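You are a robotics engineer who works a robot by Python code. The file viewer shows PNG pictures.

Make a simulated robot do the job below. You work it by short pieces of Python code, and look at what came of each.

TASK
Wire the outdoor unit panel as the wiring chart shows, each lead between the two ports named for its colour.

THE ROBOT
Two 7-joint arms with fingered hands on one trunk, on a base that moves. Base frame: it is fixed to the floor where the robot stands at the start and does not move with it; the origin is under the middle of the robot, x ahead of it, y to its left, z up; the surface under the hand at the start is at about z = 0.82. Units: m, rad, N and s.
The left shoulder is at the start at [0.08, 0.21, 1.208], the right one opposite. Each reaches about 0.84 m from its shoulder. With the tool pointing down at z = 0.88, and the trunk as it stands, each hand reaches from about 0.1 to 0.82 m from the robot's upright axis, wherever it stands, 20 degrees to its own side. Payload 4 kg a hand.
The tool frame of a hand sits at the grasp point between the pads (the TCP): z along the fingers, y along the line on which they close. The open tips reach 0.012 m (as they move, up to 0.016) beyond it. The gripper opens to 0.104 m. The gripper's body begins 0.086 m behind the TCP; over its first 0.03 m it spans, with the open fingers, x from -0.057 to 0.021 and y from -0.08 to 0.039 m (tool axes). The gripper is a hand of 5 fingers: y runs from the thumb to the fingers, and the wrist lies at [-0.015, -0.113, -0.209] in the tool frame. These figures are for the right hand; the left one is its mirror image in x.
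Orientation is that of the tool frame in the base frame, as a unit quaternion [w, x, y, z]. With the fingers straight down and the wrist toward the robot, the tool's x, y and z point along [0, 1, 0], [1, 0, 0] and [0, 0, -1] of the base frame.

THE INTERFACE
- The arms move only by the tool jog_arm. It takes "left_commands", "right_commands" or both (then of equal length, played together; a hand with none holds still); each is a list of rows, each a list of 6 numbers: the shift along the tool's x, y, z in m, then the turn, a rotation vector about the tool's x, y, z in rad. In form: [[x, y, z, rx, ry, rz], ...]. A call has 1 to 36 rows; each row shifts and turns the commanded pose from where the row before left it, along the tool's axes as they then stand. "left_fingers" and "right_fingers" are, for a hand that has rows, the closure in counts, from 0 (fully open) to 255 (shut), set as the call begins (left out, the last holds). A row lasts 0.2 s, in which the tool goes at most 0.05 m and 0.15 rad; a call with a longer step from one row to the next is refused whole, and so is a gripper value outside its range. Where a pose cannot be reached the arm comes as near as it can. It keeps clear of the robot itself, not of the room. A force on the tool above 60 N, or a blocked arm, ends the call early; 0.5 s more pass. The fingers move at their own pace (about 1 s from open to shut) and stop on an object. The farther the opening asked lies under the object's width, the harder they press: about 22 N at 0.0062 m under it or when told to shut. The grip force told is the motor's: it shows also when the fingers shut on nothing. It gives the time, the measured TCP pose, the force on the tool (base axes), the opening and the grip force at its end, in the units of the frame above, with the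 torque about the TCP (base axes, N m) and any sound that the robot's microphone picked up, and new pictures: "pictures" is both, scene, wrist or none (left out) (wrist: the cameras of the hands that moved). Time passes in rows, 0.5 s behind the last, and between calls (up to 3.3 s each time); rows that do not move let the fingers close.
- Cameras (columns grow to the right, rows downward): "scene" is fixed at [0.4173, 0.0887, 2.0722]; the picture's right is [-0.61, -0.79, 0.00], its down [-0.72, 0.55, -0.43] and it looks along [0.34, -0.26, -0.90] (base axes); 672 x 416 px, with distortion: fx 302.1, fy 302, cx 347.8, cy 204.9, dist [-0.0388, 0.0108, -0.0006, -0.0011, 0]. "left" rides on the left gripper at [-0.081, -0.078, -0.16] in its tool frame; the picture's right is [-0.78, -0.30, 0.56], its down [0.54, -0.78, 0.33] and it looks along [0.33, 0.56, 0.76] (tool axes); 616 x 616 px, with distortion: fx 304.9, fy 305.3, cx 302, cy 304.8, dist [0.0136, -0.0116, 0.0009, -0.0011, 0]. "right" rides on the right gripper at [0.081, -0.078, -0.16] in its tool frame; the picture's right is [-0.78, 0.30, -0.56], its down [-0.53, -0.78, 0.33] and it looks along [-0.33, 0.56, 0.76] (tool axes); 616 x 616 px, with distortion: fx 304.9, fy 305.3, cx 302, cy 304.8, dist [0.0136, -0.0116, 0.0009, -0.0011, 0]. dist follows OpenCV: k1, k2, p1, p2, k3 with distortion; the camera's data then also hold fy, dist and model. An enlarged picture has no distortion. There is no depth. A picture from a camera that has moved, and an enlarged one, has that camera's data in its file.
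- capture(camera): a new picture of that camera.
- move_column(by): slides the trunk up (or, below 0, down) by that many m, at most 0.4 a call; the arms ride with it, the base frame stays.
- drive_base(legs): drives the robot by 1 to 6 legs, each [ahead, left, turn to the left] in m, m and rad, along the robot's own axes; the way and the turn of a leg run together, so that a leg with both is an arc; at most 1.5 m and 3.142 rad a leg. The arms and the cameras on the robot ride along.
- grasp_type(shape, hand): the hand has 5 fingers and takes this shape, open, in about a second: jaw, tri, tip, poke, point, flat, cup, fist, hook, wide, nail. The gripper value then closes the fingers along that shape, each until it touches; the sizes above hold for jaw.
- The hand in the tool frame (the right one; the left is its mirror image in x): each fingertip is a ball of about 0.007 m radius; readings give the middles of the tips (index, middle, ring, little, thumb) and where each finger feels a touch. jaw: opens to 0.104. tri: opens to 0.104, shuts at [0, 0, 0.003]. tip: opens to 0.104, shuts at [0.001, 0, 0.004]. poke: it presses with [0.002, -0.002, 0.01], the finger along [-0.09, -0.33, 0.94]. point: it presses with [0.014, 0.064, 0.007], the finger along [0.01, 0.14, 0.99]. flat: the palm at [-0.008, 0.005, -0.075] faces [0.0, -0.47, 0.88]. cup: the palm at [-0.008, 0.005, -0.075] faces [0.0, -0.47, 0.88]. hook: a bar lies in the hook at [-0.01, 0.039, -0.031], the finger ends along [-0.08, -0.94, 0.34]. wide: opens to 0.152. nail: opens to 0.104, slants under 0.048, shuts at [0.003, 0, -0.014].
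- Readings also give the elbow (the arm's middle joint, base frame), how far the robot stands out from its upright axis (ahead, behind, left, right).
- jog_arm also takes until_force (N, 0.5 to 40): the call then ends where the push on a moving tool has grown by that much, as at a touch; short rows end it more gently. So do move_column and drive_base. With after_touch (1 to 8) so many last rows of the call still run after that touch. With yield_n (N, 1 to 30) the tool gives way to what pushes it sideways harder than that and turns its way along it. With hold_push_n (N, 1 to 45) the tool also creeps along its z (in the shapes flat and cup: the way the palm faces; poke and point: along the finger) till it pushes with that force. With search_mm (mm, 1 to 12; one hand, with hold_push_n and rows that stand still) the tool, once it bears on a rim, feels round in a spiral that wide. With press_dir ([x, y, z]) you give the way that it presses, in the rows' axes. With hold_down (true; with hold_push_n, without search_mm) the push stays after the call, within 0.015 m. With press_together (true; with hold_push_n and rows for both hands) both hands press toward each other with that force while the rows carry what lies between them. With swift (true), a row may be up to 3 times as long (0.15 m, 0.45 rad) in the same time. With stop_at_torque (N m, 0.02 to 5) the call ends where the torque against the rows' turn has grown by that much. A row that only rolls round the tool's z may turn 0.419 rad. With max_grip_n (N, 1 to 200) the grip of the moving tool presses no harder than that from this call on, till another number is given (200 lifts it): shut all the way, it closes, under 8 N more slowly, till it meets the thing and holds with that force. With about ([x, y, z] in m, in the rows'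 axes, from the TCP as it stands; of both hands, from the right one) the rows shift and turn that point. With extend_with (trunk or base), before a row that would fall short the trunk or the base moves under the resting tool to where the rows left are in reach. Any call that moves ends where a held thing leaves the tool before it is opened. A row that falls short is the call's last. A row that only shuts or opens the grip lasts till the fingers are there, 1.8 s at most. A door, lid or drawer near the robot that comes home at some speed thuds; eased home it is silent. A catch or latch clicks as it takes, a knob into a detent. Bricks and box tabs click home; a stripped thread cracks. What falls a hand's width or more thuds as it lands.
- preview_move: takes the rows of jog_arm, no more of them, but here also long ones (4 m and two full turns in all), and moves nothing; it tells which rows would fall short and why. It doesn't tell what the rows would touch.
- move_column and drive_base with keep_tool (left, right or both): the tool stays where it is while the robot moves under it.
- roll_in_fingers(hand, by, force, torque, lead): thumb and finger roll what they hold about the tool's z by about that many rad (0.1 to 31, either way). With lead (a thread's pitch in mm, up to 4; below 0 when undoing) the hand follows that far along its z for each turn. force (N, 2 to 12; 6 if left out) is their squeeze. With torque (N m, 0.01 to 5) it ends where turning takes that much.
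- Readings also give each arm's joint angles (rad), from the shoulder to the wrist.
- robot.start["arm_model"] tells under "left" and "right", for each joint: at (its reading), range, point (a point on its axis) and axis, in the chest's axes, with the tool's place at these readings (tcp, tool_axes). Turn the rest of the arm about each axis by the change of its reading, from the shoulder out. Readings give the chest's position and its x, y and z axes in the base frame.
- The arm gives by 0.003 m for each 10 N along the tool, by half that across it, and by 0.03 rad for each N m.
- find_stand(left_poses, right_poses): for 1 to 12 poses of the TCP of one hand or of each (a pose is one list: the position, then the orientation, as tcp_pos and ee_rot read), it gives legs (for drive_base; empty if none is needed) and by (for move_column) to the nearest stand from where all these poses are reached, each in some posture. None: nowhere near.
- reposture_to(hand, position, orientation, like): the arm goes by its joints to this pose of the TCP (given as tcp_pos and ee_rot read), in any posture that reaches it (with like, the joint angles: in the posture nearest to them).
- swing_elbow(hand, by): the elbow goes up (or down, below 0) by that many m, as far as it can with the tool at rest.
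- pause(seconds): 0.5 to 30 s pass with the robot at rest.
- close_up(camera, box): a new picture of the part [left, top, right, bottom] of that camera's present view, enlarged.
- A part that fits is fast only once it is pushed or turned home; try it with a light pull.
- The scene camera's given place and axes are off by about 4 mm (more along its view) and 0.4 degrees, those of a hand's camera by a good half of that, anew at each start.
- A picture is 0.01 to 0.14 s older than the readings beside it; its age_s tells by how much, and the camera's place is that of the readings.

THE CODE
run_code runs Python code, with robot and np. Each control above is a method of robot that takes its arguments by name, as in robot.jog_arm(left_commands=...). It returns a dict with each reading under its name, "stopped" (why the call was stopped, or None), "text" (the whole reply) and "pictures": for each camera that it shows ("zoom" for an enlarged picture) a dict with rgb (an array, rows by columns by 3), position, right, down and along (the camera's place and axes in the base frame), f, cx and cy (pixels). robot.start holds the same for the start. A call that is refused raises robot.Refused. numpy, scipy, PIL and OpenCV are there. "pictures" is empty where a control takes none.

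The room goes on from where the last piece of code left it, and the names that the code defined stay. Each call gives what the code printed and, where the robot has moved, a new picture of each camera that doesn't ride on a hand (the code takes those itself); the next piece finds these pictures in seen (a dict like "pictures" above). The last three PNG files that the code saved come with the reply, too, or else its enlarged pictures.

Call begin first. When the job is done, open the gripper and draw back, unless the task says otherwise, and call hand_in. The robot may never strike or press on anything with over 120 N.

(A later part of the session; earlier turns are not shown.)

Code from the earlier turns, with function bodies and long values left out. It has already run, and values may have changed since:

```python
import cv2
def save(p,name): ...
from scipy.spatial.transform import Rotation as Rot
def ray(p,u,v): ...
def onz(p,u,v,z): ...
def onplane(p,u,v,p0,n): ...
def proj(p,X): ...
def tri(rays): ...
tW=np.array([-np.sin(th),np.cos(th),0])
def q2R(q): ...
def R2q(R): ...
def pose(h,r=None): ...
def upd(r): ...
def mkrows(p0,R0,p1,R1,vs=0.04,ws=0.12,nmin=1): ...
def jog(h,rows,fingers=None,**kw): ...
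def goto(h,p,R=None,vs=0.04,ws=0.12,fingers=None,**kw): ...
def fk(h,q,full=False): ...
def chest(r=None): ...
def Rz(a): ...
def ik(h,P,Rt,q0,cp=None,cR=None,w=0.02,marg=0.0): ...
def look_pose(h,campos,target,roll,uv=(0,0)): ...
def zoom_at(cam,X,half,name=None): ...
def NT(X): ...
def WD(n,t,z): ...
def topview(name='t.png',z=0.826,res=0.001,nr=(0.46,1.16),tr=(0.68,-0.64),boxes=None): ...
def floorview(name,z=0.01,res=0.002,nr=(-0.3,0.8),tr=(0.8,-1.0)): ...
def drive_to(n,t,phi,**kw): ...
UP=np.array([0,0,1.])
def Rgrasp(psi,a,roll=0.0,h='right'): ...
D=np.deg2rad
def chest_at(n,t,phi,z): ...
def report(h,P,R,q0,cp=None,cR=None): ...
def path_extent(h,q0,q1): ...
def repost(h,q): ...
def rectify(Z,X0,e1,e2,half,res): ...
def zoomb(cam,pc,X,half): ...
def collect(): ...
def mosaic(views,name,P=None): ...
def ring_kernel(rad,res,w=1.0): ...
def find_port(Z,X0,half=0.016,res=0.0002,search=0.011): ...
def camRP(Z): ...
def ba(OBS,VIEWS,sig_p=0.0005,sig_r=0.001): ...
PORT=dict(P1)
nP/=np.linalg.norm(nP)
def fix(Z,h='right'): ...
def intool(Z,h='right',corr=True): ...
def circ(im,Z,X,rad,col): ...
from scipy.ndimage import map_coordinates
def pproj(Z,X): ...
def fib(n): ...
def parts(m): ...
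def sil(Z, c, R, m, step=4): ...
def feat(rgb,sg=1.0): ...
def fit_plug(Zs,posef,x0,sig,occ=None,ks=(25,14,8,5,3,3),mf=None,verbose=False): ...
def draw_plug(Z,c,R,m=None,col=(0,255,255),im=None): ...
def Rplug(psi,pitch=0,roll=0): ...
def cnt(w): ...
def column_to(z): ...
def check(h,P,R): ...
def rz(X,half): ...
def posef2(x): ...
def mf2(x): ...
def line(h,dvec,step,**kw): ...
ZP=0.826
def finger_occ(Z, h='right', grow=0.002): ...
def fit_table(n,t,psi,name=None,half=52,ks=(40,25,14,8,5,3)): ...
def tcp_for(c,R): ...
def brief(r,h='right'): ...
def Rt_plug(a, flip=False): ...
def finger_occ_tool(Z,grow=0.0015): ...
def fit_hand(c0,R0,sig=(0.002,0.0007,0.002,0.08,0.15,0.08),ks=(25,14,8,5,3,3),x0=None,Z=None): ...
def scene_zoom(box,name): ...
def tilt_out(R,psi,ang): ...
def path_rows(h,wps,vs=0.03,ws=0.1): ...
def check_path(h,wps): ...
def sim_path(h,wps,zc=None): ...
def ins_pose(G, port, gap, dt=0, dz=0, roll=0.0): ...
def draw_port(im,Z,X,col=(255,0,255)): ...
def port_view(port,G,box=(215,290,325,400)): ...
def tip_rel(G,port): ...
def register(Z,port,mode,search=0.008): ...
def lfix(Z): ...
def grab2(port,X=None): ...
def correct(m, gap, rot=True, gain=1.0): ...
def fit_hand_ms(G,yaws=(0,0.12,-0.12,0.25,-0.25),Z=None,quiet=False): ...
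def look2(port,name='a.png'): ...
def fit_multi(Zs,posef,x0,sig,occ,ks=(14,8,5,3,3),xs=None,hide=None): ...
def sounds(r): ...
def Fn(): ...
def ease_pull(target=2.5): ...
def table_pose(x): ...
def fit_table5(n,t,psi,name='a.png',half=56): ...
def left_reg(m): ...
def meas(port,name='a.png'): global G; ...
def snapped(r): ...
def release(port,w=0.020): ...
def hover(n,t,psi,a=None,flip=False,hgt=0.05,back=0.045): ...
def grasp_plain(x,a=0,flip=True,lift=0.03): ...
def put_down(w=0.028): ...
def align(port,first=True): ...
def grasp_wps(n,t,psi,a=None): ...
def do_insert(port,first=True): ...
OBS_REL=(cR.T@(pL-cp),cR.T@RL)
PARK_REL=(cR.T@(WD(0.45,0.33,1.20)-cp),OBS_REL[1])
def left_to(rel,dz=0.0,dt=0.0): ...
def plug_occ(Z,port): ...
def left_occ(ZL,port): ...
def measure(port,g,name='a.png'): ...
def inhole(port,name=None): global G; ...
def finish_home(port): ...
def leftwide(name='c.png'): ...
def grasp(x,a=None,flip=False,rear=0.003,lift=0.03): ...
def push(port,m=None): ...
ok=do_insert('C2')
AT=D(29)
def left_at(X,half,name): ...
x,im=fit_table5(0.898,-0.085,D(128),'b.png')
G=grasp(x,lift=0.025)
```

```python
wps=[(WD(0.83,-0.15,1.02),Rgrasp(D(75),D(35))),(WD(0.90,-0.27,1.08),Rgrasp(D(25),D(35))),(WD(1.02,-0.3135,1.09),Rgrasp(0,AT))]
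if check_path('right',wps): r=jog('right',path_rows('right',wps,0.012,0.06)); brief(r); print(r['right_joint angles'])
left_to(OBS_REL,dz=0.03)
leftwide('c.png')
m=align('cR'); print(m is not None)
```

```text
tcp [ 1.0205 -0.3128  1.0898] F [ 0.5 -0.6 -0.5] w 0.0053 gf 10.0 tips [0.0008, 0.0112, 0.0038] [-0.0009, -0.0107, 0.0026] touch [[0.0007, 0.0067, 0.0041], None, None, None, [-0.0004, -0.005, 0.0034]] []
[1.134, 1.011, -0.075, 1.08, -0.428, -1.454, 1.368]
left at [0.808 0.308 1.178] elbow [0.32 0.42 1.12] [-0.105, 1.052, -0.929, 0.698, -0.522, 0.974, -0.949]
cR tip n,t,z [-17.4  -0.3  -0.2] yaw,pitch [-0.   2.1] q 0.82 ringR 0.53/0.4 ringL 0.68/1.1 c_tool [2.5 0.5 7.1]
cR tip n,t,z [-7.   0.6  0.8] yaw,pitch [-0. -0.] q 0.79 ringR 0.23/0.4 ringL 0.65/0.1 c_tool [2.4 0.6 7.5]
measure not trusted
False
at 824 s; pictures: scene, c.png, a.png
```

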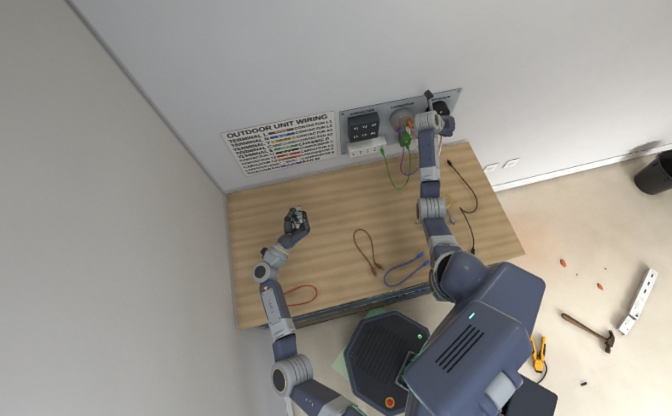

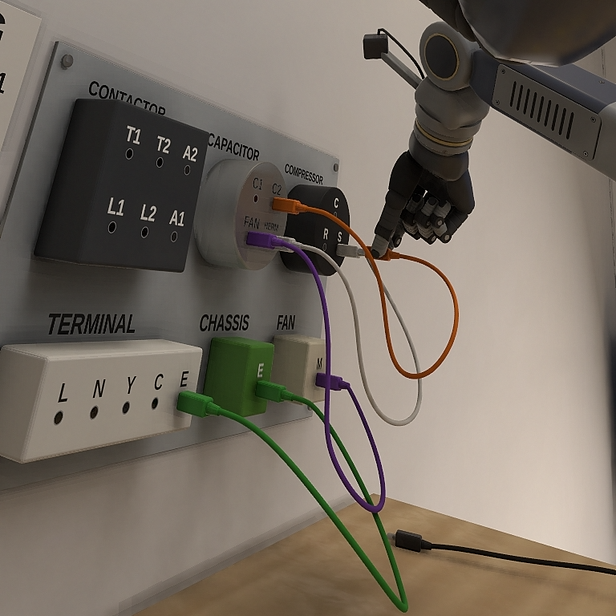

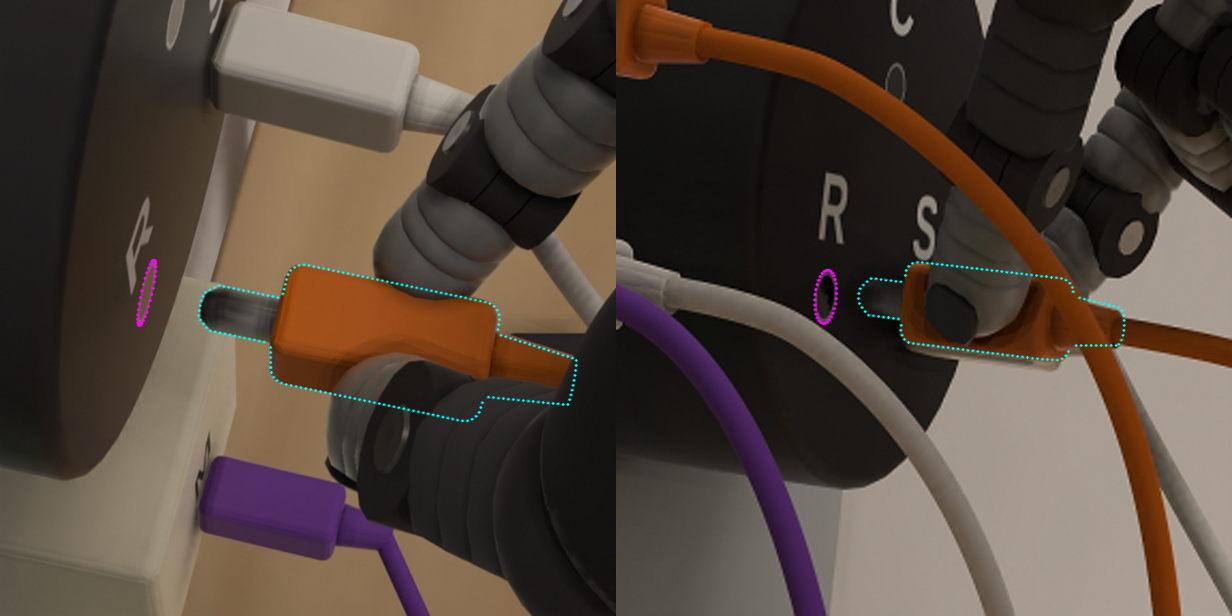

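```python
def meas(port,name='a.png'):
    global G
    g,_,qq=fit_hand_ms(G,quiet=True)
    m=measure(port,g,name)
    m['ok']=m['q']>0.6 and m['sL']>0.3 and ((m['sR']>0.3 and m['eR']<0.003) or (m['sR']>0.15 and m['eR']<0.0016))
    if m['ok']: G=m['G']; left_reg(m)
    return m
m=align('cR',first=False); print(m is not None)
if m is not None:
    save(m['im'],'b.png')
    ok=push('cR',m); print(ok)
    if ok:
        release('cR')
        r=goto('right',WD(0.93,-0.30,1.19),Rgrasp(D(20),D(48)))
        leftwide('c.png')
```

```text
cR tip n,t,z [-7.   0.6  0.7] yaw,pitch [-0. -0.] q 0.81 ringR 0.24/0.4 ringL 0.66/0.1 c_tool [2.4 0.6 7.5]
cR tip n,t,z [-7.4 -0.1  0.4] yaw,pitch [-0.   0.1] q 0.82 ringR 0.28/0.3 ringL 0.67/0.1 c_tool [2.2 0.9 8.2]
cR tip n,t,z [-5.5  2.1 -0.9] yaw,pitch [-0.2 -0.1] q 0.77 ringR 0.26/2.3 ringL 0.65/0.0 c_tool [2.9 0.1 6.4]
measure not trusted
False
at 827 s; pictures: scene, a.png
```

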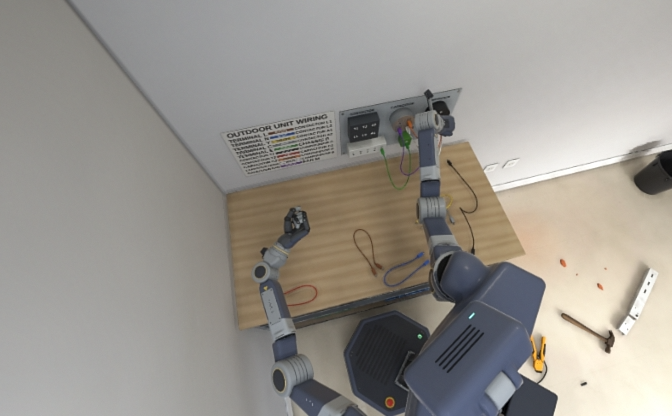

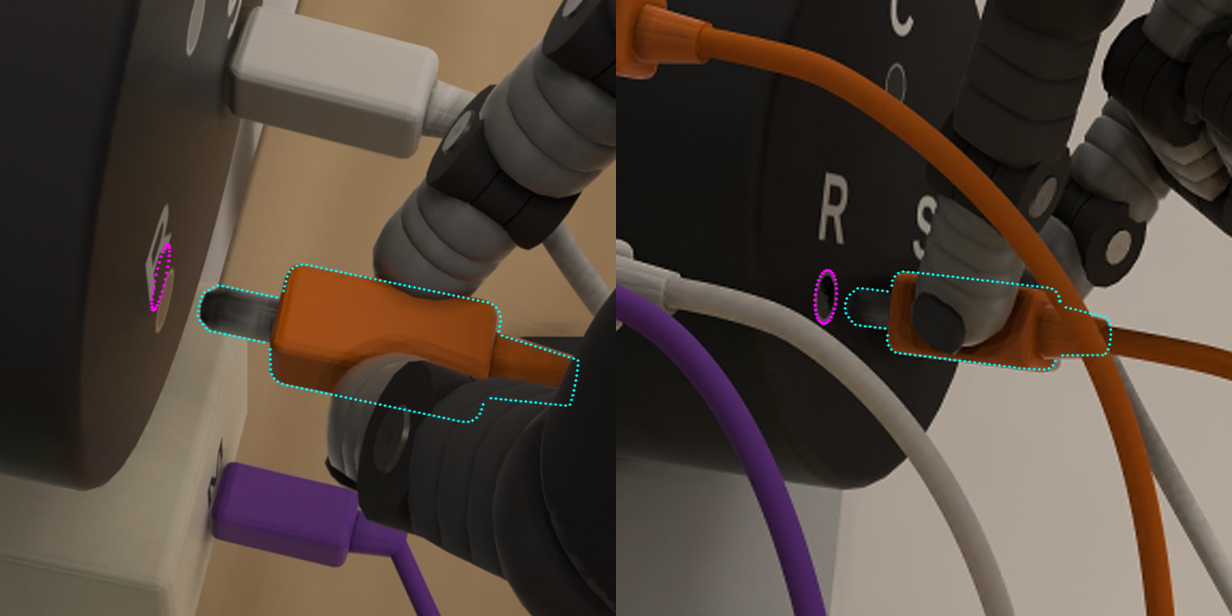

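```python
DARK=['T1','T2','A2','L1','L2','A1','cR','cS','cC']
def find_ring_img(Z,X0,srch_px):
    g=cv2.GaussianBlur(Z['rgb'].astype(np.float32).mean(2),(0,0),0.7)
    A_=np.linspace(0,2*np.pi,72,endpoint=False)
    uv,z=pproj(Z,X0+0.00362*(np.cos(A_)[:,None]*tW+np.sin(A_)[:,None]*UP))
    tg=np.roll(uv,-1,0)-np.roll(uv,1,0); w=np.linalg.norm(tg,axis=1); tg/=w[:,None]; nr=np.stack([tg[:,1],-tg[:,0]],1); w=np.sqrt(w); w/=w.sum()
    uo,_=pproj(Z,X0+0.0044*(np.cos(A_)[:,None]*tW+np.sin(A_)[:,None]*UP))
    off=np.maximum(np.abs(((uo-uv)*nr).sum(1)),2.5)[:,None]*nr
    def score(du,dv):
        S=lambda P: map_coordinates(g,[P[:,1][None]+dv[:,None],P[:,0][None]+du[:,None]],order=1,mode='nearest')
        c=S(uv); a=np.minimum(c-S(uv+off),c-S(uv-off))
        return np.tanh(a/6)@w
    s=np.arange(-srch_px,srch_px+0.1,1.0); U,V=[a.ravel() for a in np.meshgrid(s,s)]; sc=score(U,V); i=sc.argmax()
    s=np.arange(-1,1.01,0.2); U2,V2=[a.ravel() for a in np.meshgrid(s,s)]; sc=score(U[i]+U2,V[i]+V2); j=sc.argmax()
    c,_=pproj(Z,X0); return c+[U[i]+U2[j],V[i]+V2[j]],float(sc[j])
def register(Z,port,mode,search=0.008):
    Z=dict(Z); o=Z['position']; d0=(PORT[port]-o); L=np.linalg.norm(d0); d0=d0/L
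    if port in DARK:
        uv,s=find_ring_img(Z,PORT[port],int((0.003 if mode=='shift' else 0.005)*Z['f']/((PORT[port]-o)@Z['along'])))
        _,d1=ray({k:Z[k] for k in ('f','cx','cy','right','down','along','position')},*uv)
    else:
        X,s=find_port(Z,PORT[port],half=search+0.006,search=search); d1=(X-o)/np.linalg.norm(X-o)
    if mode=='rot':
        Q=Rot.from_rotvec(np.cross(d1,d0)).as_matrix()
        for k in ('right','down','along'): Z[k]=Q@Z[k]
    else: Z['position']=o+(d0-d1)*L
    return Z,s,np.linalg.norm(d0-d1)*L
m=align('cR',first=False); print(m is not None)
```

```text
cR tip n,t,z [-6.5 -2.2 -0.8] yaw,pitch [-0.2 -0.4] q 0.70 ringR -0.00/2.1 ringL 1.00/0.1 c_tool [2.4 0.7 7.6]
measure not trusted
False
at 827 s; pictures: a.png
```

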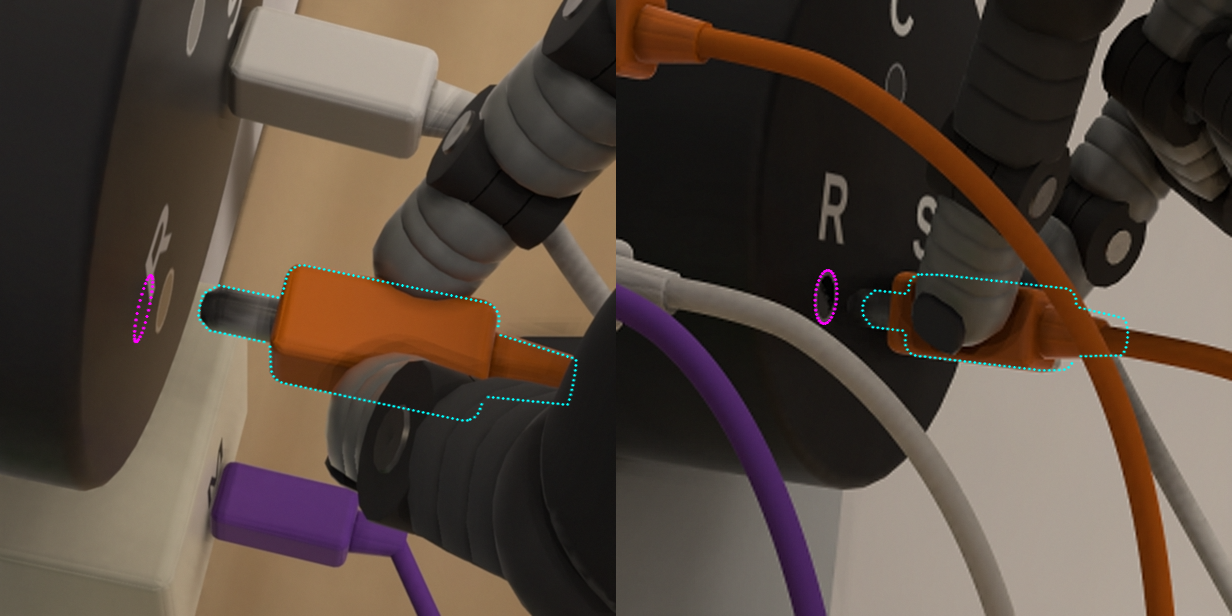

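```python
def find_ring_img(Z,X0,srch_px):
    g=cv2.GaussianBlur(Z['rgb'].astype(np.float32).mean(2),(0,0),0.7)
    A_=np.linspace(0,2*np.pi,72,endpoint=False); e=np.cos(A_)[:,None]*tW+np.sin(A_)[:,None]*UP
    uv,z=pproj(Z,X0+0.0039*e); c,_=pproj(Z,X0)
    tg=np.roll(uv,-1,0)-np.roll(uv,1,0); w=np.linalg.norm(tg,axis=1); tg/=w[:,None]; nr=np.stack([tg[:,1],-tg[:,0]],1); w=np.sqrt(w); w/=w.sum()
    nr*=np.sign(((uv-c)*nr).sum(1))[:,None]
    def score(du,dv,k):
        S=lambda P: map_coordinates(g,[P[:,1][None]+dv[:,None],P[:,0][None]+du[:,None]],order=1,mode='nearest')
        return np.tanh((S(uv-1.2*nr)-S(uv+1.8*nr))/k)@w
    s=np.arange(-srch_px,srch_px+0.1,1.0); U,V=[a.ravel() for a in np.meshgrid(s,s)]; sc=score(U,V,8); i=sc.argmax()
    s=np.arange(-2,2.01,0.25); U2,V2=[a.ravel() for a in np.meshgrid(s,s)]; s2=score(U[i]+U2,V[i]+V2,25); j=s2.argmax()
    return c+[U[i]+U2[j],V[i]+V2[j]],float(sc[i])
m=align('cR',first=False); print(m is not None)
```

```text
cR tip n,t,z [-4.3 -0.5 -0.6] yaw,pitch [0.1 0.3] q 0.76 ringR 1.00/1.1 ringL 1.00/0.1 c_tool [2.5 0.5 7.4]
True
at 827 s; pictures: a.png
```

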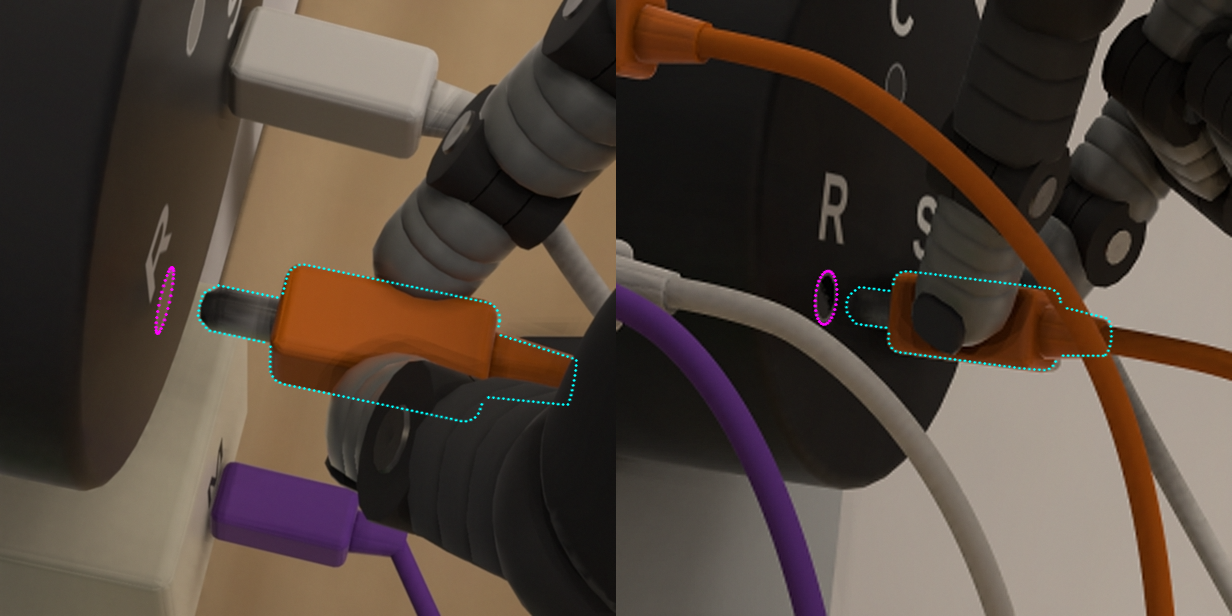

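```python
r=line('right',-0.5*(m['tip'][1]*tW+m['tip'][2]*UP)+nP*0.0003,0.001)
ok=push('cR',m); print(ok)
if ok:
    release('cR')
    r=goto('right',WD(0.93,-0.30,1.19),Rgrasp(D(20),D(48)))
    leftwide('c.png')
```

```text
depth 1.8 lat 0.1 1.7 yaw,pitch,roll [ 0.7 -1.3 -2.9] q 0.87 F [-1.9 -0.5  0.2] gf 10.0 []
 depth 1.7 lat 0.1 0.4 yaw,pitch,roll [ 1.9 -2.5 -3.9] q 0.87 F [-2.5 -0.7  0.2] gf 22.0 []
 depth 3.0 lat 0.4 0.1 yaw,pitch,roll [ 1.3 -1.2 -4.2] q 0.87 F [-4.6 -1.7  0.3] gf 22.0 []
 depth 4.7 lat 0.8 1.3 yaw,pitch,roll [ 3.4 -1.7 -4.6] q 0.87 F [-7.9 -0.7  1.3] gf 22.5 []
 depth 5.6 lat 0.8 0.7 yaw,pitch,roll [ 2.4 -1.  -4.9] q 0.85 F [-11.5  -1.1   1.9] gf 22.0 []
 SNAP [-11.7  -0.    0.7]
 home F [-11.9   0.    0.4]
True
pull F [ 2.9 -1.6  1.5] steps 3 tcp [ 1.0695 -0.3101  1.0878]
tcp [ 1.0707 -0.3109  1.0873] F [-0.3  0.2  0.3] w 0.021 gf 0.2 tips [-0.0003, 0.0179, 0.0042] [0.0009, -0.0177, 0.0025] touch None []
pulled back mm 4.7 []
at 849 s; pictures: scene, a.png, c.png
```

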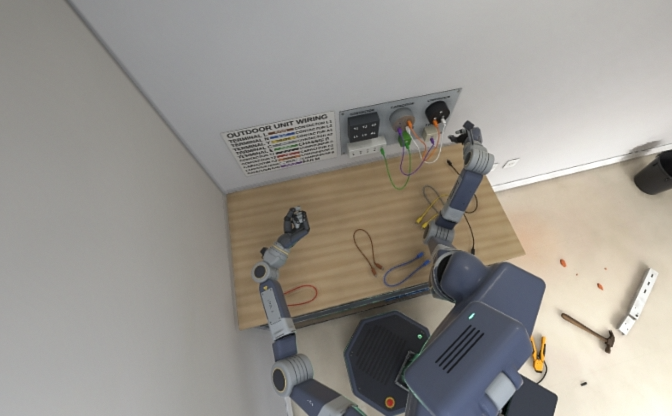

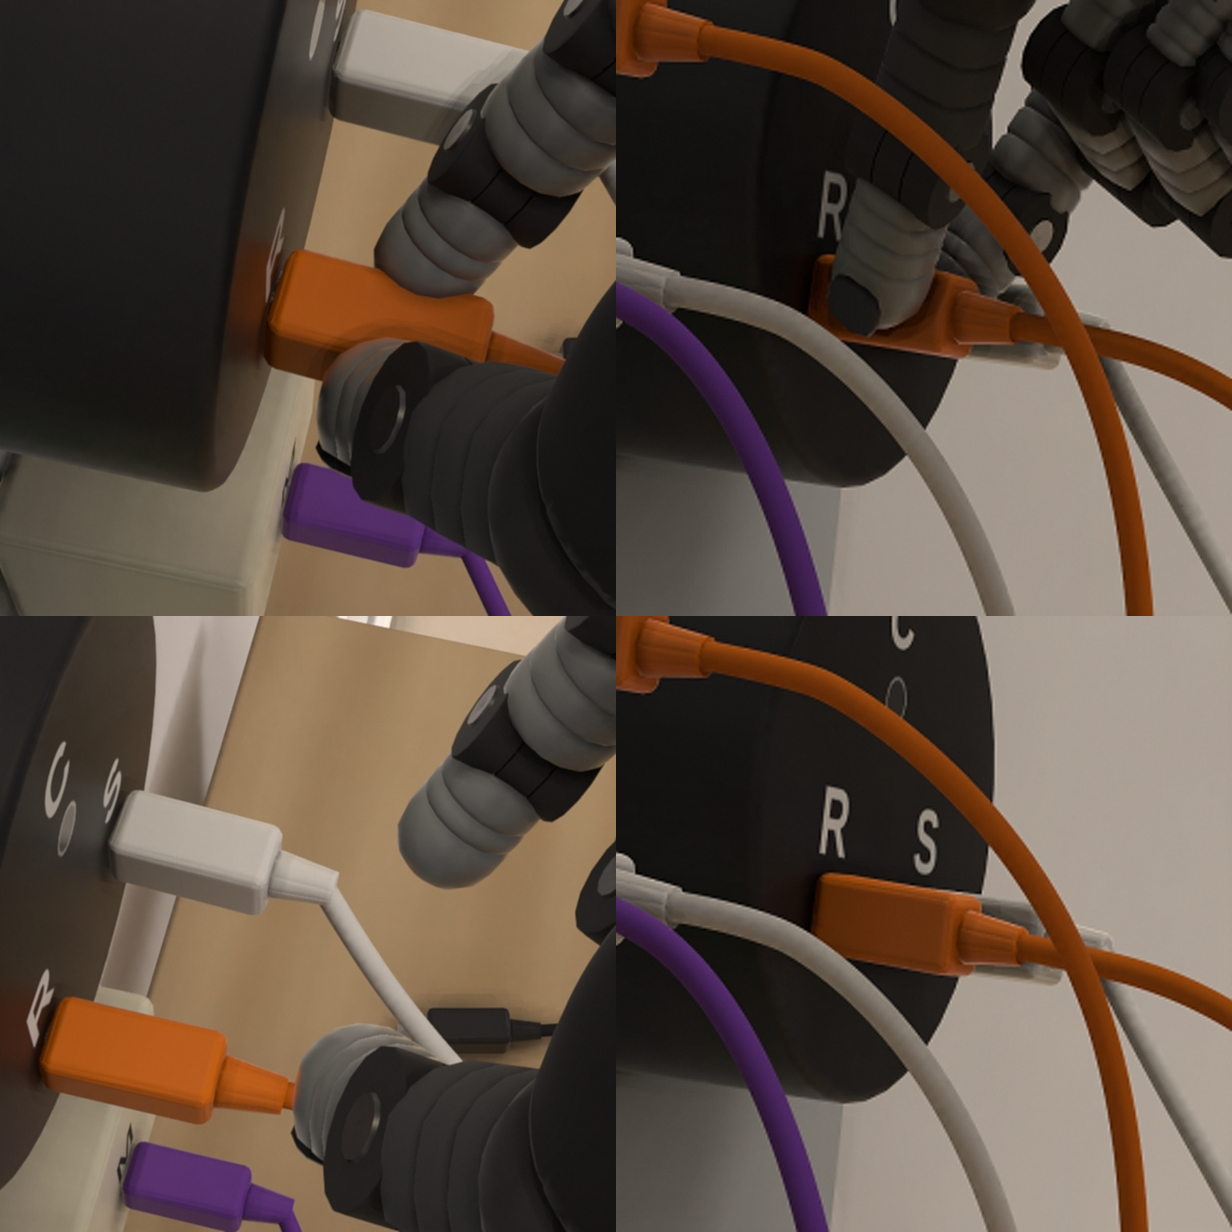

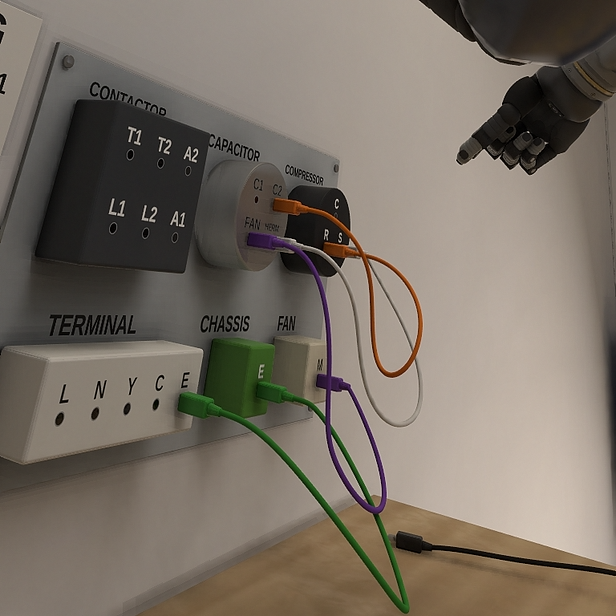

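```python
AT=D(35)
left_to(PARK_REL)
r=upd(robot.move_column(by=float(1.38-chest()[0][2]),keep_tool='right'))
wps=[(WD(0.78,-0.30,1.05),Rgrasp(D(10),D(15))),(WD(0.72,-0.29,0.93),Rgrasp(D(0),0))]
sim_path('right',wps)
if check_path('right',wps):
    r=jog('right',path_rows('right',wps,0.03,0.1))
    hover(0.73,-0.29,D(180),a=0,flip=True)
    x,im=fit_table5(0.73,-0.29,D(180),'b.png')
    ok=grasp_plain(x); print(ok)
    save(robot.capture(camera='right')['pictures']['right'],'c.png')
```

```text
left at [0.45  0.329 1.23 ] elbow [0.   0.38 1.05] [1.424, 0.682, -1.531, 2.033, -0.773, 1.127, -0.424]
[ 1.26  0.23  0.05  1.86 -0.35 -1.48  0.89] 0.0 0.0 [ 0.48 -0.07  1.08] [ 0.69 -0.2   1.25]
[ 1.21  0.08  0.01  1.63 -0.59 -1.44  1.15] 0.0 0.0 [ 0.44 -0.06  1.08] [ 0.7  -0.18  1.14]
q [1.182, 0.017, 0.058, 1.529, -0.606, -1.292, 1.225] elbow [ 0.42 -0.05  1.08]
flat fit [ 0.7308 -0.2873] 185.4 q 0.91 | free [ 0.7309 -0.2872] [185.6  -0.5  -1.6] q 0.87
STOPPED: stopped in row 8 (right hand): the force on the tool changed by as much as was asked; the commanded pose now lies on the row's line, as far along as the tool got
tcp [ 0.7324 -0.2884  0.8325] F [ 0.  -0.8  0. ] w 0.0259 gf 0.2 tips [-0.0005, 0.0189, 0.0038] [-0.0001, -0.0206, 0.0031] touch [[0.003, 0.0216, 0.0122], None, None, None, None] []
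tcp [ 0.7291 -0.2881  0.8624] F [-0.4 -0.6 -0.2] w 0.0063 gf 21.8 tips [0.0011, 0.0095, 0.004] [-0.0003, -0.0112, 0.0015] touch [[0.0008, 0.0049, 0.004], None, None, None, [0.0003, -0.0077, 0.0017]] []
True
at 869 s; pictures: scene, b.png, a.png, c.png
```

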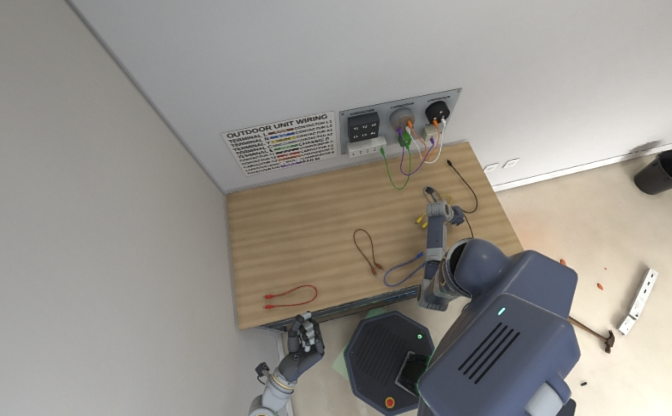

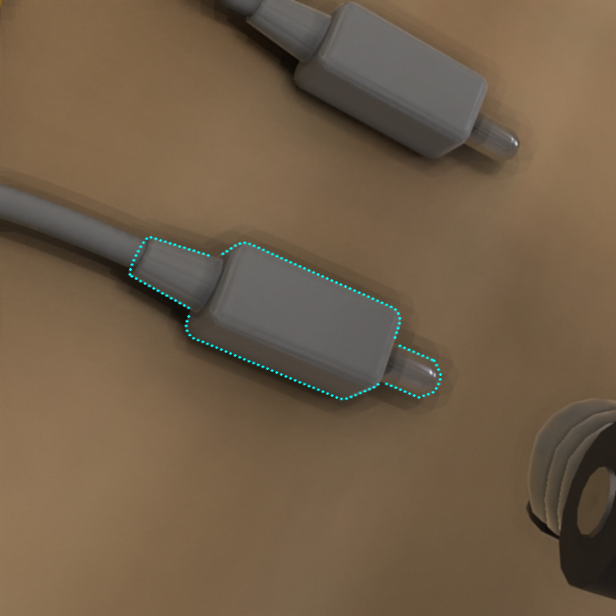

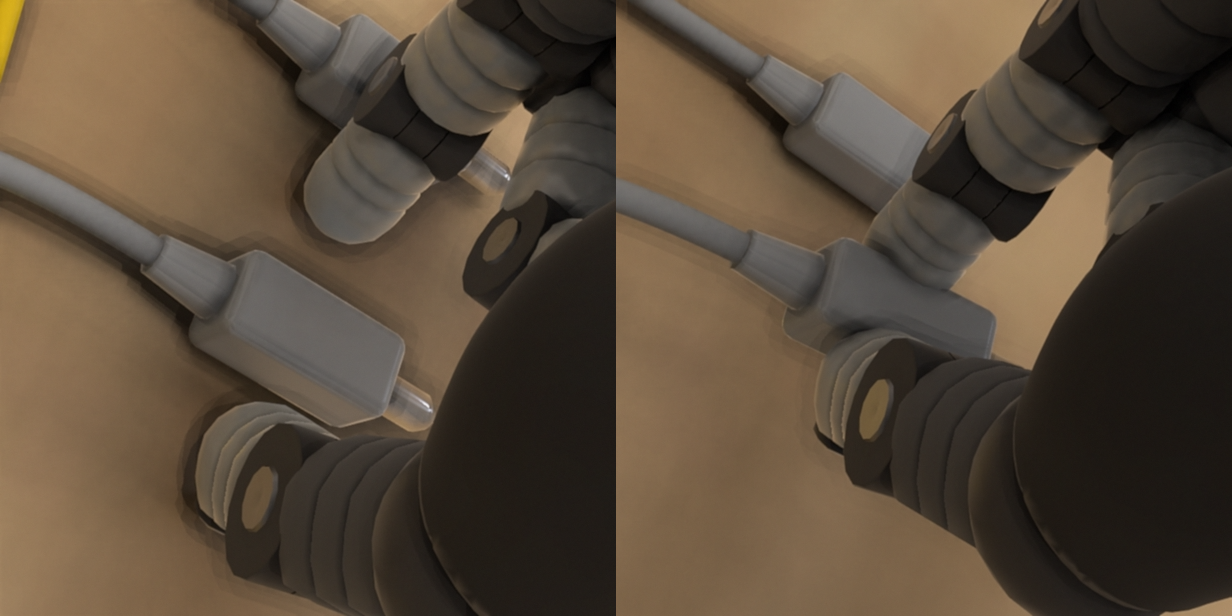

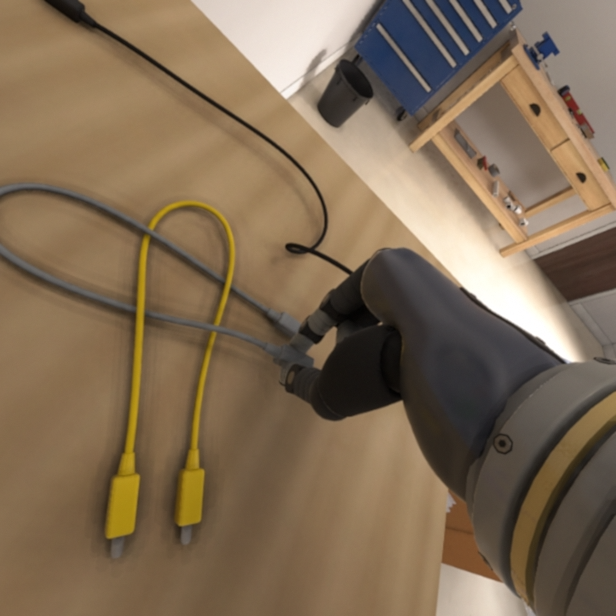

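```python
wps=[(WD(0.73,-0.25,0.92),Rgrasp(D(0),0)),(WD(0.76,-0.17,0.98),Rgrasp(D(-10),0))]
if check_path('right',wps): r=jog('right',path_rows('right',wps,0.008,0.04)); print(sounds(r),r['right_joint angles'])
save(robot.capture(camera='right')['pictures']['right'],'a.png')
wps=[(WD(0.80,-0.12,1.05),tilt_out(Rgrasp(D(0),0),0,D(10)))]
if check_path('right',wps): r=jog('right',path_rows('right',wps,0.008,0.04)); print(sounds(r),r['right_joint angles'])
save(robot.capture(camera='right')['pictures']['right'],'b.png')
scene_zoom([360,150,500,270],'c.png')
```

```text
[] [0.876, 0.243, -0.086, 1.632, -0.656, -1.916, 1.524]
[] [0.775, 0.311, -0.152, 1.787, -0.679, -1.953, 1.484]
at 878 s; pictures: scene, a.png, b.png, c.png
```

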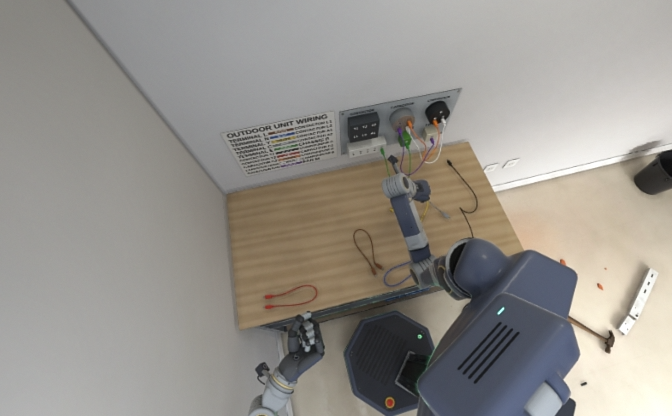

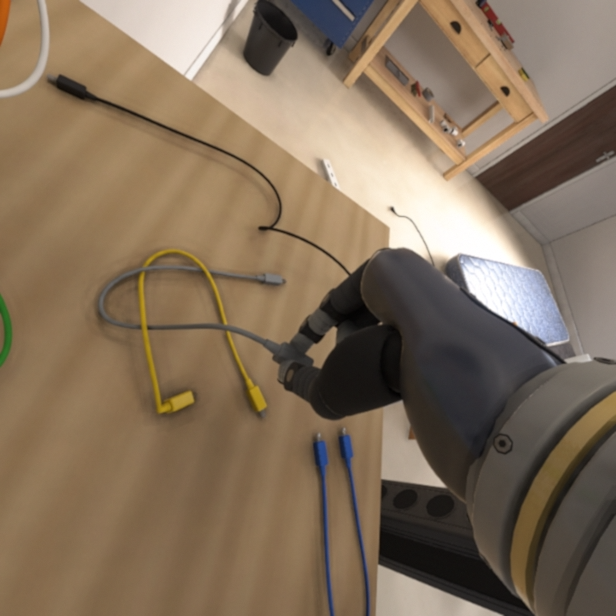

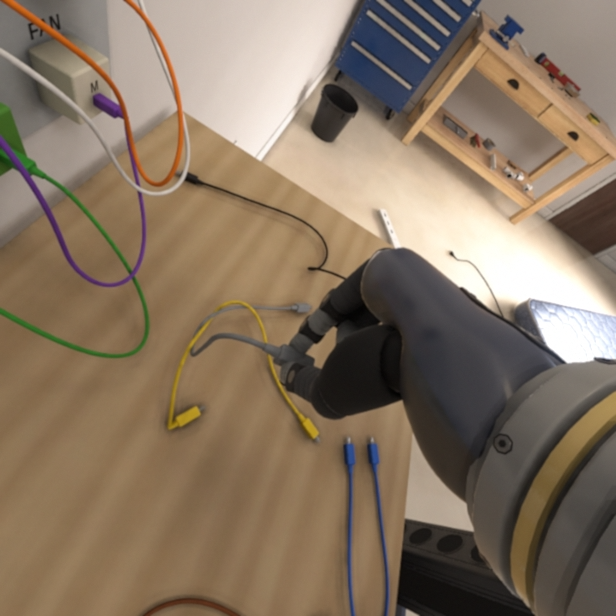

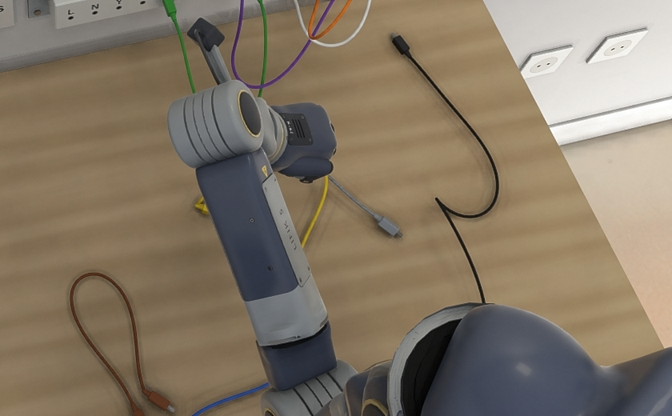

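```python
Z=robot.close_up(camera='right',box=[150,280,330,460])['pictures']['zoom']; save(Z,'a.png')
pcL=lfix(robot.capture(camera='left')['pictures']['left']); print(proj(pcL,WD(0.83,-0.2,0.87)))
```

```text
[[388.6694 -42.3037]]
at 880 s; pictures: a.png
```

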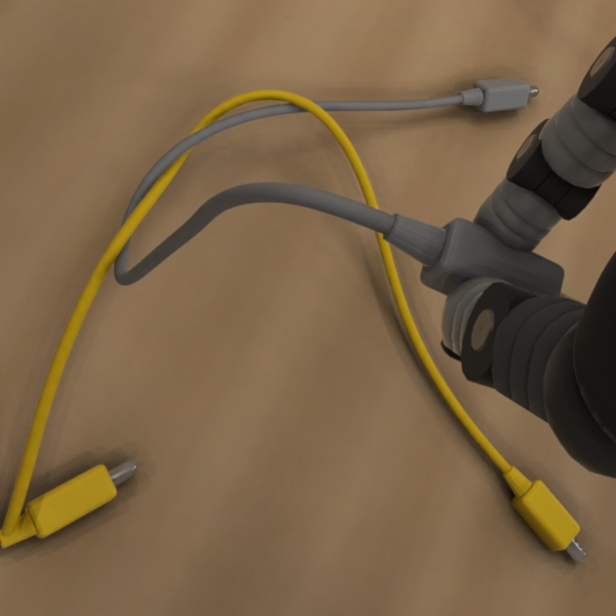

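```python
r=upd(robot.move_column(by=0.05))
wps=[(WD(0.80,-0.17,1.17),tilt_out(Rgrasp(D(20),0),D(-10),D(25)))]
if check_path('right',wps): r=jog('right',path_rows('right',wps,0.006,0.04)); print(sounds(r),r['right_joint angles'])
save(robot.capture(camera='right')['pictures']['right'],'a.png')
wps=[(WD(0.81,-0.20,1.24),tilt_out(Rgrasp(D(45),0),D(-15),D(25)))]
if check_path('right',wps): r=jog('right',path_rows('right',wps,0.006,0.04)); print(sounds(r),r['right_joint angles'])
save(robot.capture(camera='right')['pictures']['right'],'b.png')
scene_zoom([360,150,500,270],'c.png')
```

```text
[] [0.953, 0.113, -0.152, 2.145, -0.642, -1.555, 1.115]
[] [1.108, 0.26, -0.049, 2.255, -0.295, -1.51, 0.466]
at 888 s; pictures: scene, a.png, b.png, c.png
```

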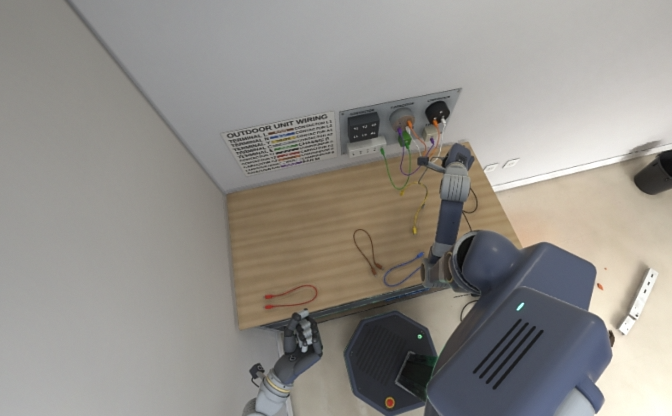

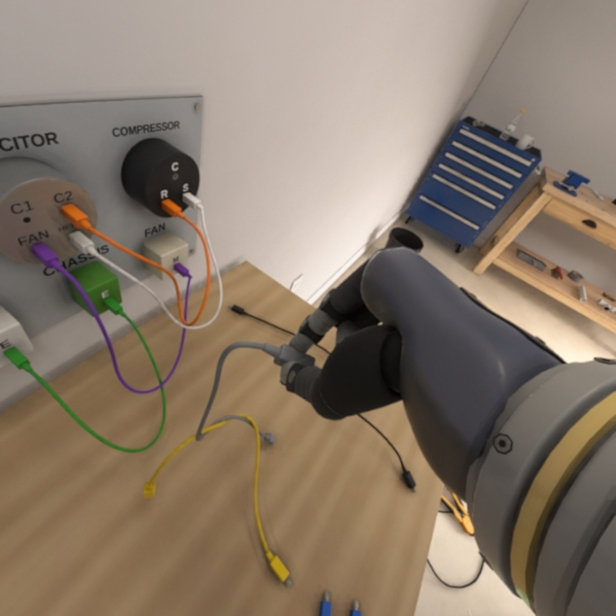

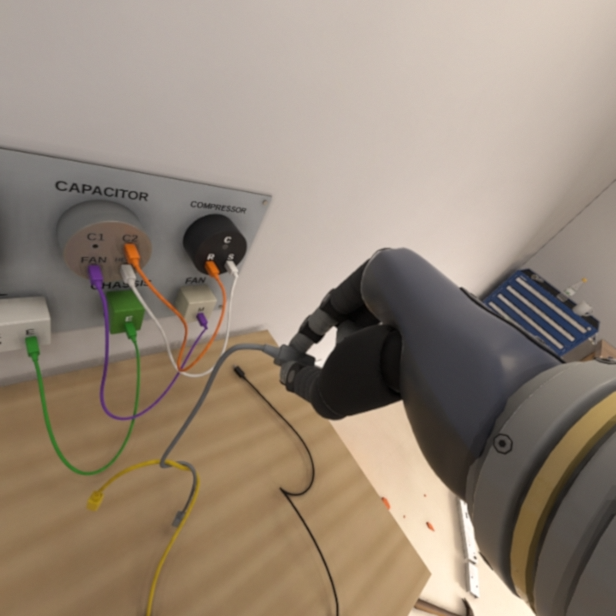

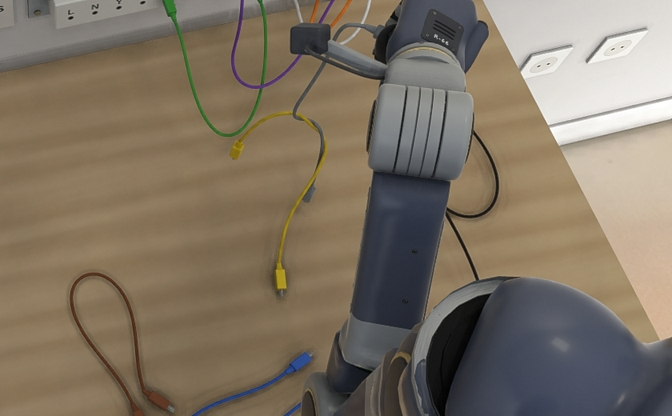

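```python
wps=[(WD(0.79,-0.15,1.12),tilt_out(Rgrasp(D(15),0),D(-10),D(20))),(WD(0.74,-0.08,0.98),tilt_out(Rgrasp(D(-15),0),0,D(8))),(WD(0.71,-0.035,0.87),Rgrasp(D(-35),0))]
sim_path('right',wps)
if check_path('right',wps): r=jog('right',path_rows('right',wps,0.008,0.04)); print(sounds(r),r['right_joint angles'])
save(robot.capture(camera='right')['pictures']['right'],'b.png')
scene_zoom([360,150,500,270],'c.png')
```

```text
[ 0.91  0.08 -0.21  2.03 -0.71 -1.62  1.3 ] 0.0 0.0 [ 0.43 -0.06  1.13] [ 0.68 -0.03  1.3 ]
[ 0.74  0.12 -0.26  1.6  -0.58 -1.92  2.04] 0.0 0.0 [ 0.45 -0.06  1.13] [0.73 0.03 1.19]
[ 0.57  0.26 -0.18  1.07 -0.31 -1.88  2.55] 0.0 0.0 [ 0.49 -0.04  1.13] [0.76 0.07 1.08]
[] [0.623, 0.25, -0.237, 1.08, -0.29, -1.868, 2.552]
at 903 s; pictures: scene, b.png, c.png
```

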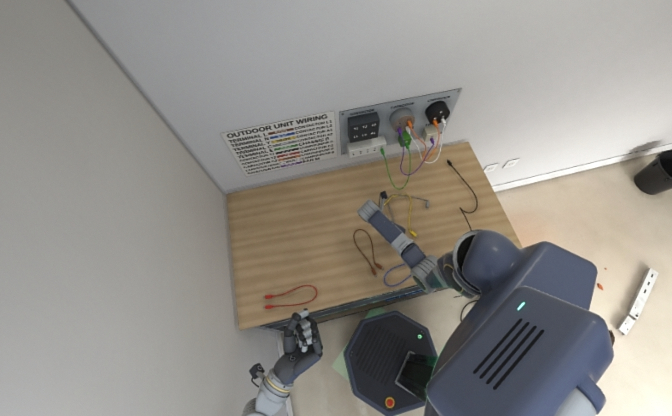

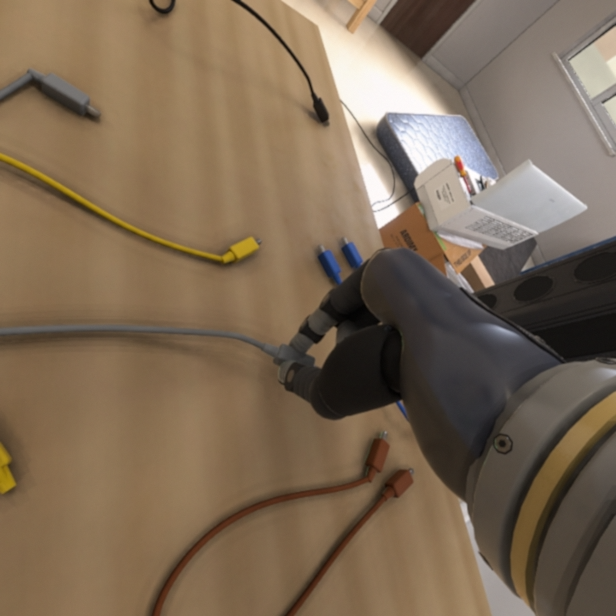

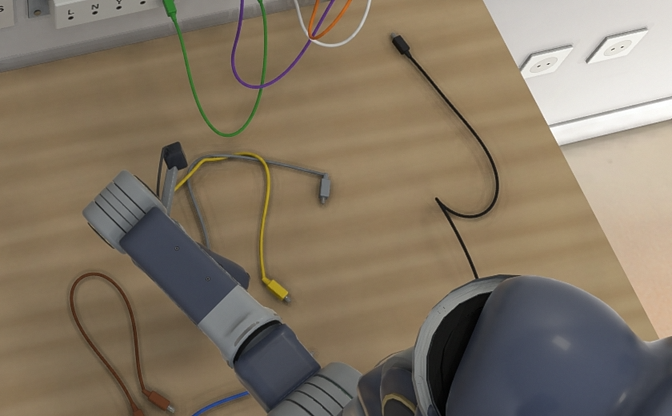

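```python
import inspect
put_down()
p,R=pose('right'); print(NT(p))
r=goto('right',WD(0.72,0.10,1.0),R); brief(r)
o=topview('t.png',nr=(0.5,1.1),tr=(0.2,-0.45),res=0.0007)
```

```text
STOPPED: stopped in row 7 (right hand): the force on the tool changed by as much as was asked; the commanded pose now lies on the row's line, as far along as the tool got
tcp [ 0.7108 -0.0377  0.833 ] F [-0.1  0.6  1.3] w 0.0071 gf 22.2 tips [0.0011, 0.0095, 0.004] [-0.0013, -0.0106, 0.0021] touch [[0.0006, 0.005, 0.0029], None, None, None, [-0.0006, -0.0067, 0.0024]] []
[ 0.7093 -0.0383  0.9343]
tcp [0.7191 0.1014 1.0013] F [-0.1  0.5  0.7] w 0.0299 gf 0.0 tips [-0.0001, 0.0219, 0.0042] [0.0003, -0.022, 0.0034] touch None []
at 912 s; pictures: scene, t.png
```

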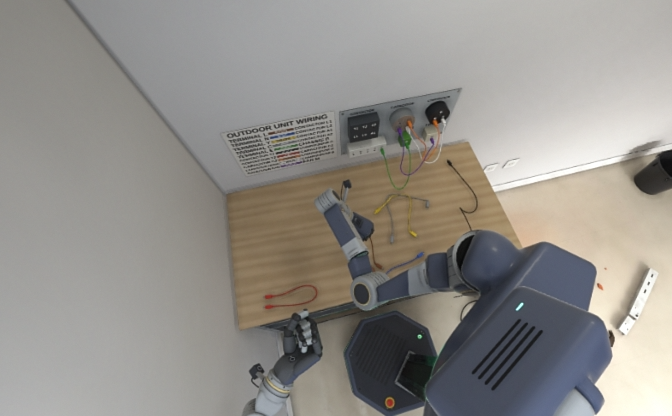

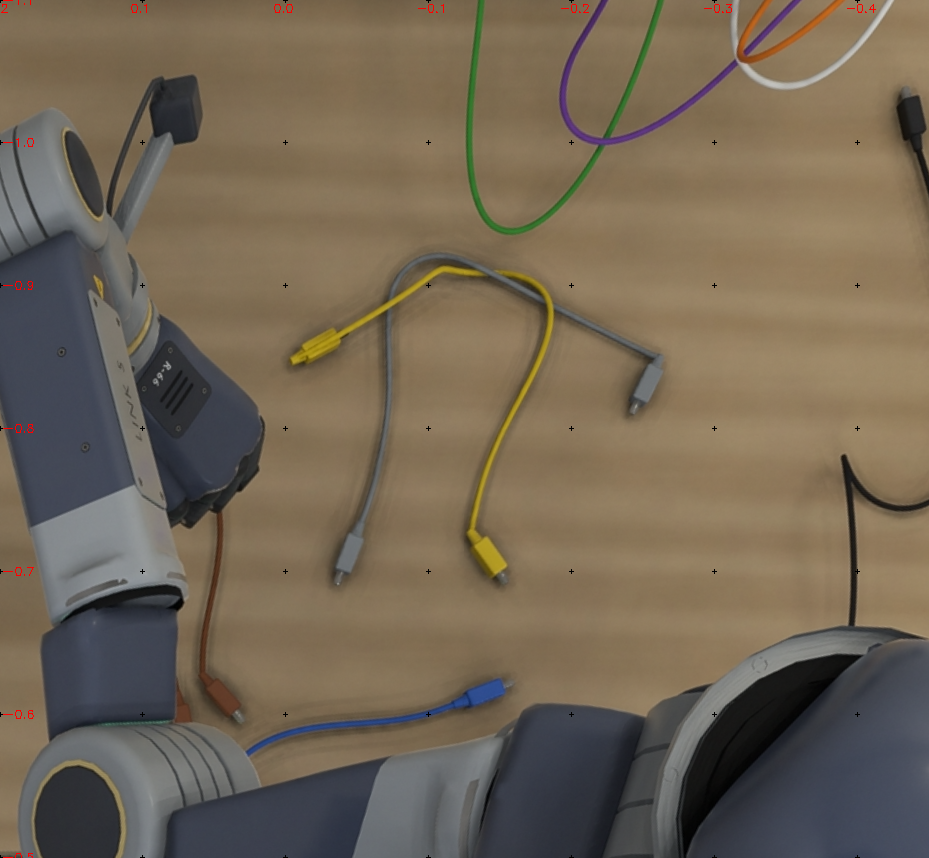

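```python
Z=scene_zoom([365,180,440,250],'b.png')
for ps,fl,a in [(115,False,0),(115,True,0),(115,False,35)]:
    Rg=Rgrasp(D(ps)+(np.pi if fl else 0),D(a))
    print(ps,fl,a,check('right',WD(.857,-.02,.835),Rg))
```

```text
115 False 0 True
right hand would fall short: row 2 (row 2: joint 4 at its end (1 is at the shoulder); short by 0.067 m and 0.14 rad; the last pose is in reach with the trunk moved by -0.25 m; with extend_with the robot looks for a place from which the rows are in reach)
115 True 0 False
115 False 35 True
at 912 s; pictures: scene, b.png
```

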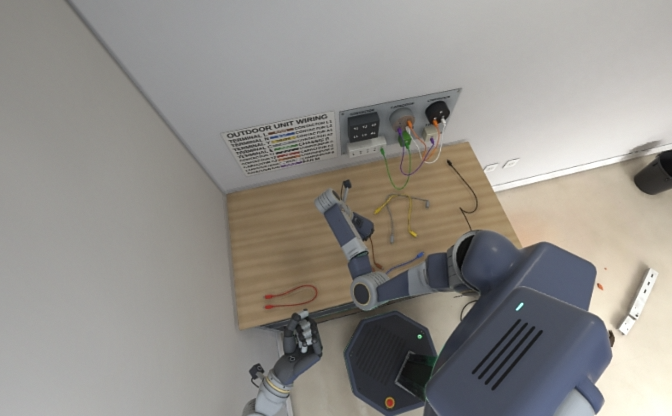

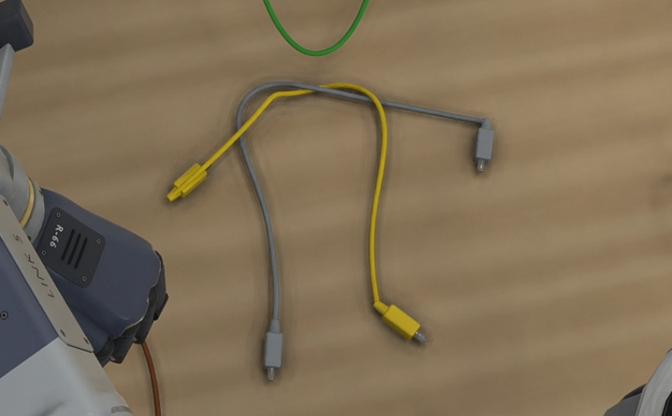

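```python
r=goto('right',WD(0.80,0.03,0.98),Rgrasp(D(60),0)); 
r=hover(.857,-.02,D(115),a=0,flip=False,hgt=0.06)
Z=rz(WD(.857,-.02,ZP),70); save(Z,'a.png')
P=robot.capture(camera='right')['pictures']['right']; save(P,'b.png')
```

```text
q [0.166, 0.346, 1.124, 1.192, 0.258, -0.974, -1.072] elbow [0.5  0.02 1.14]
at 918 s; pictures: scene, a.png, b.png
```

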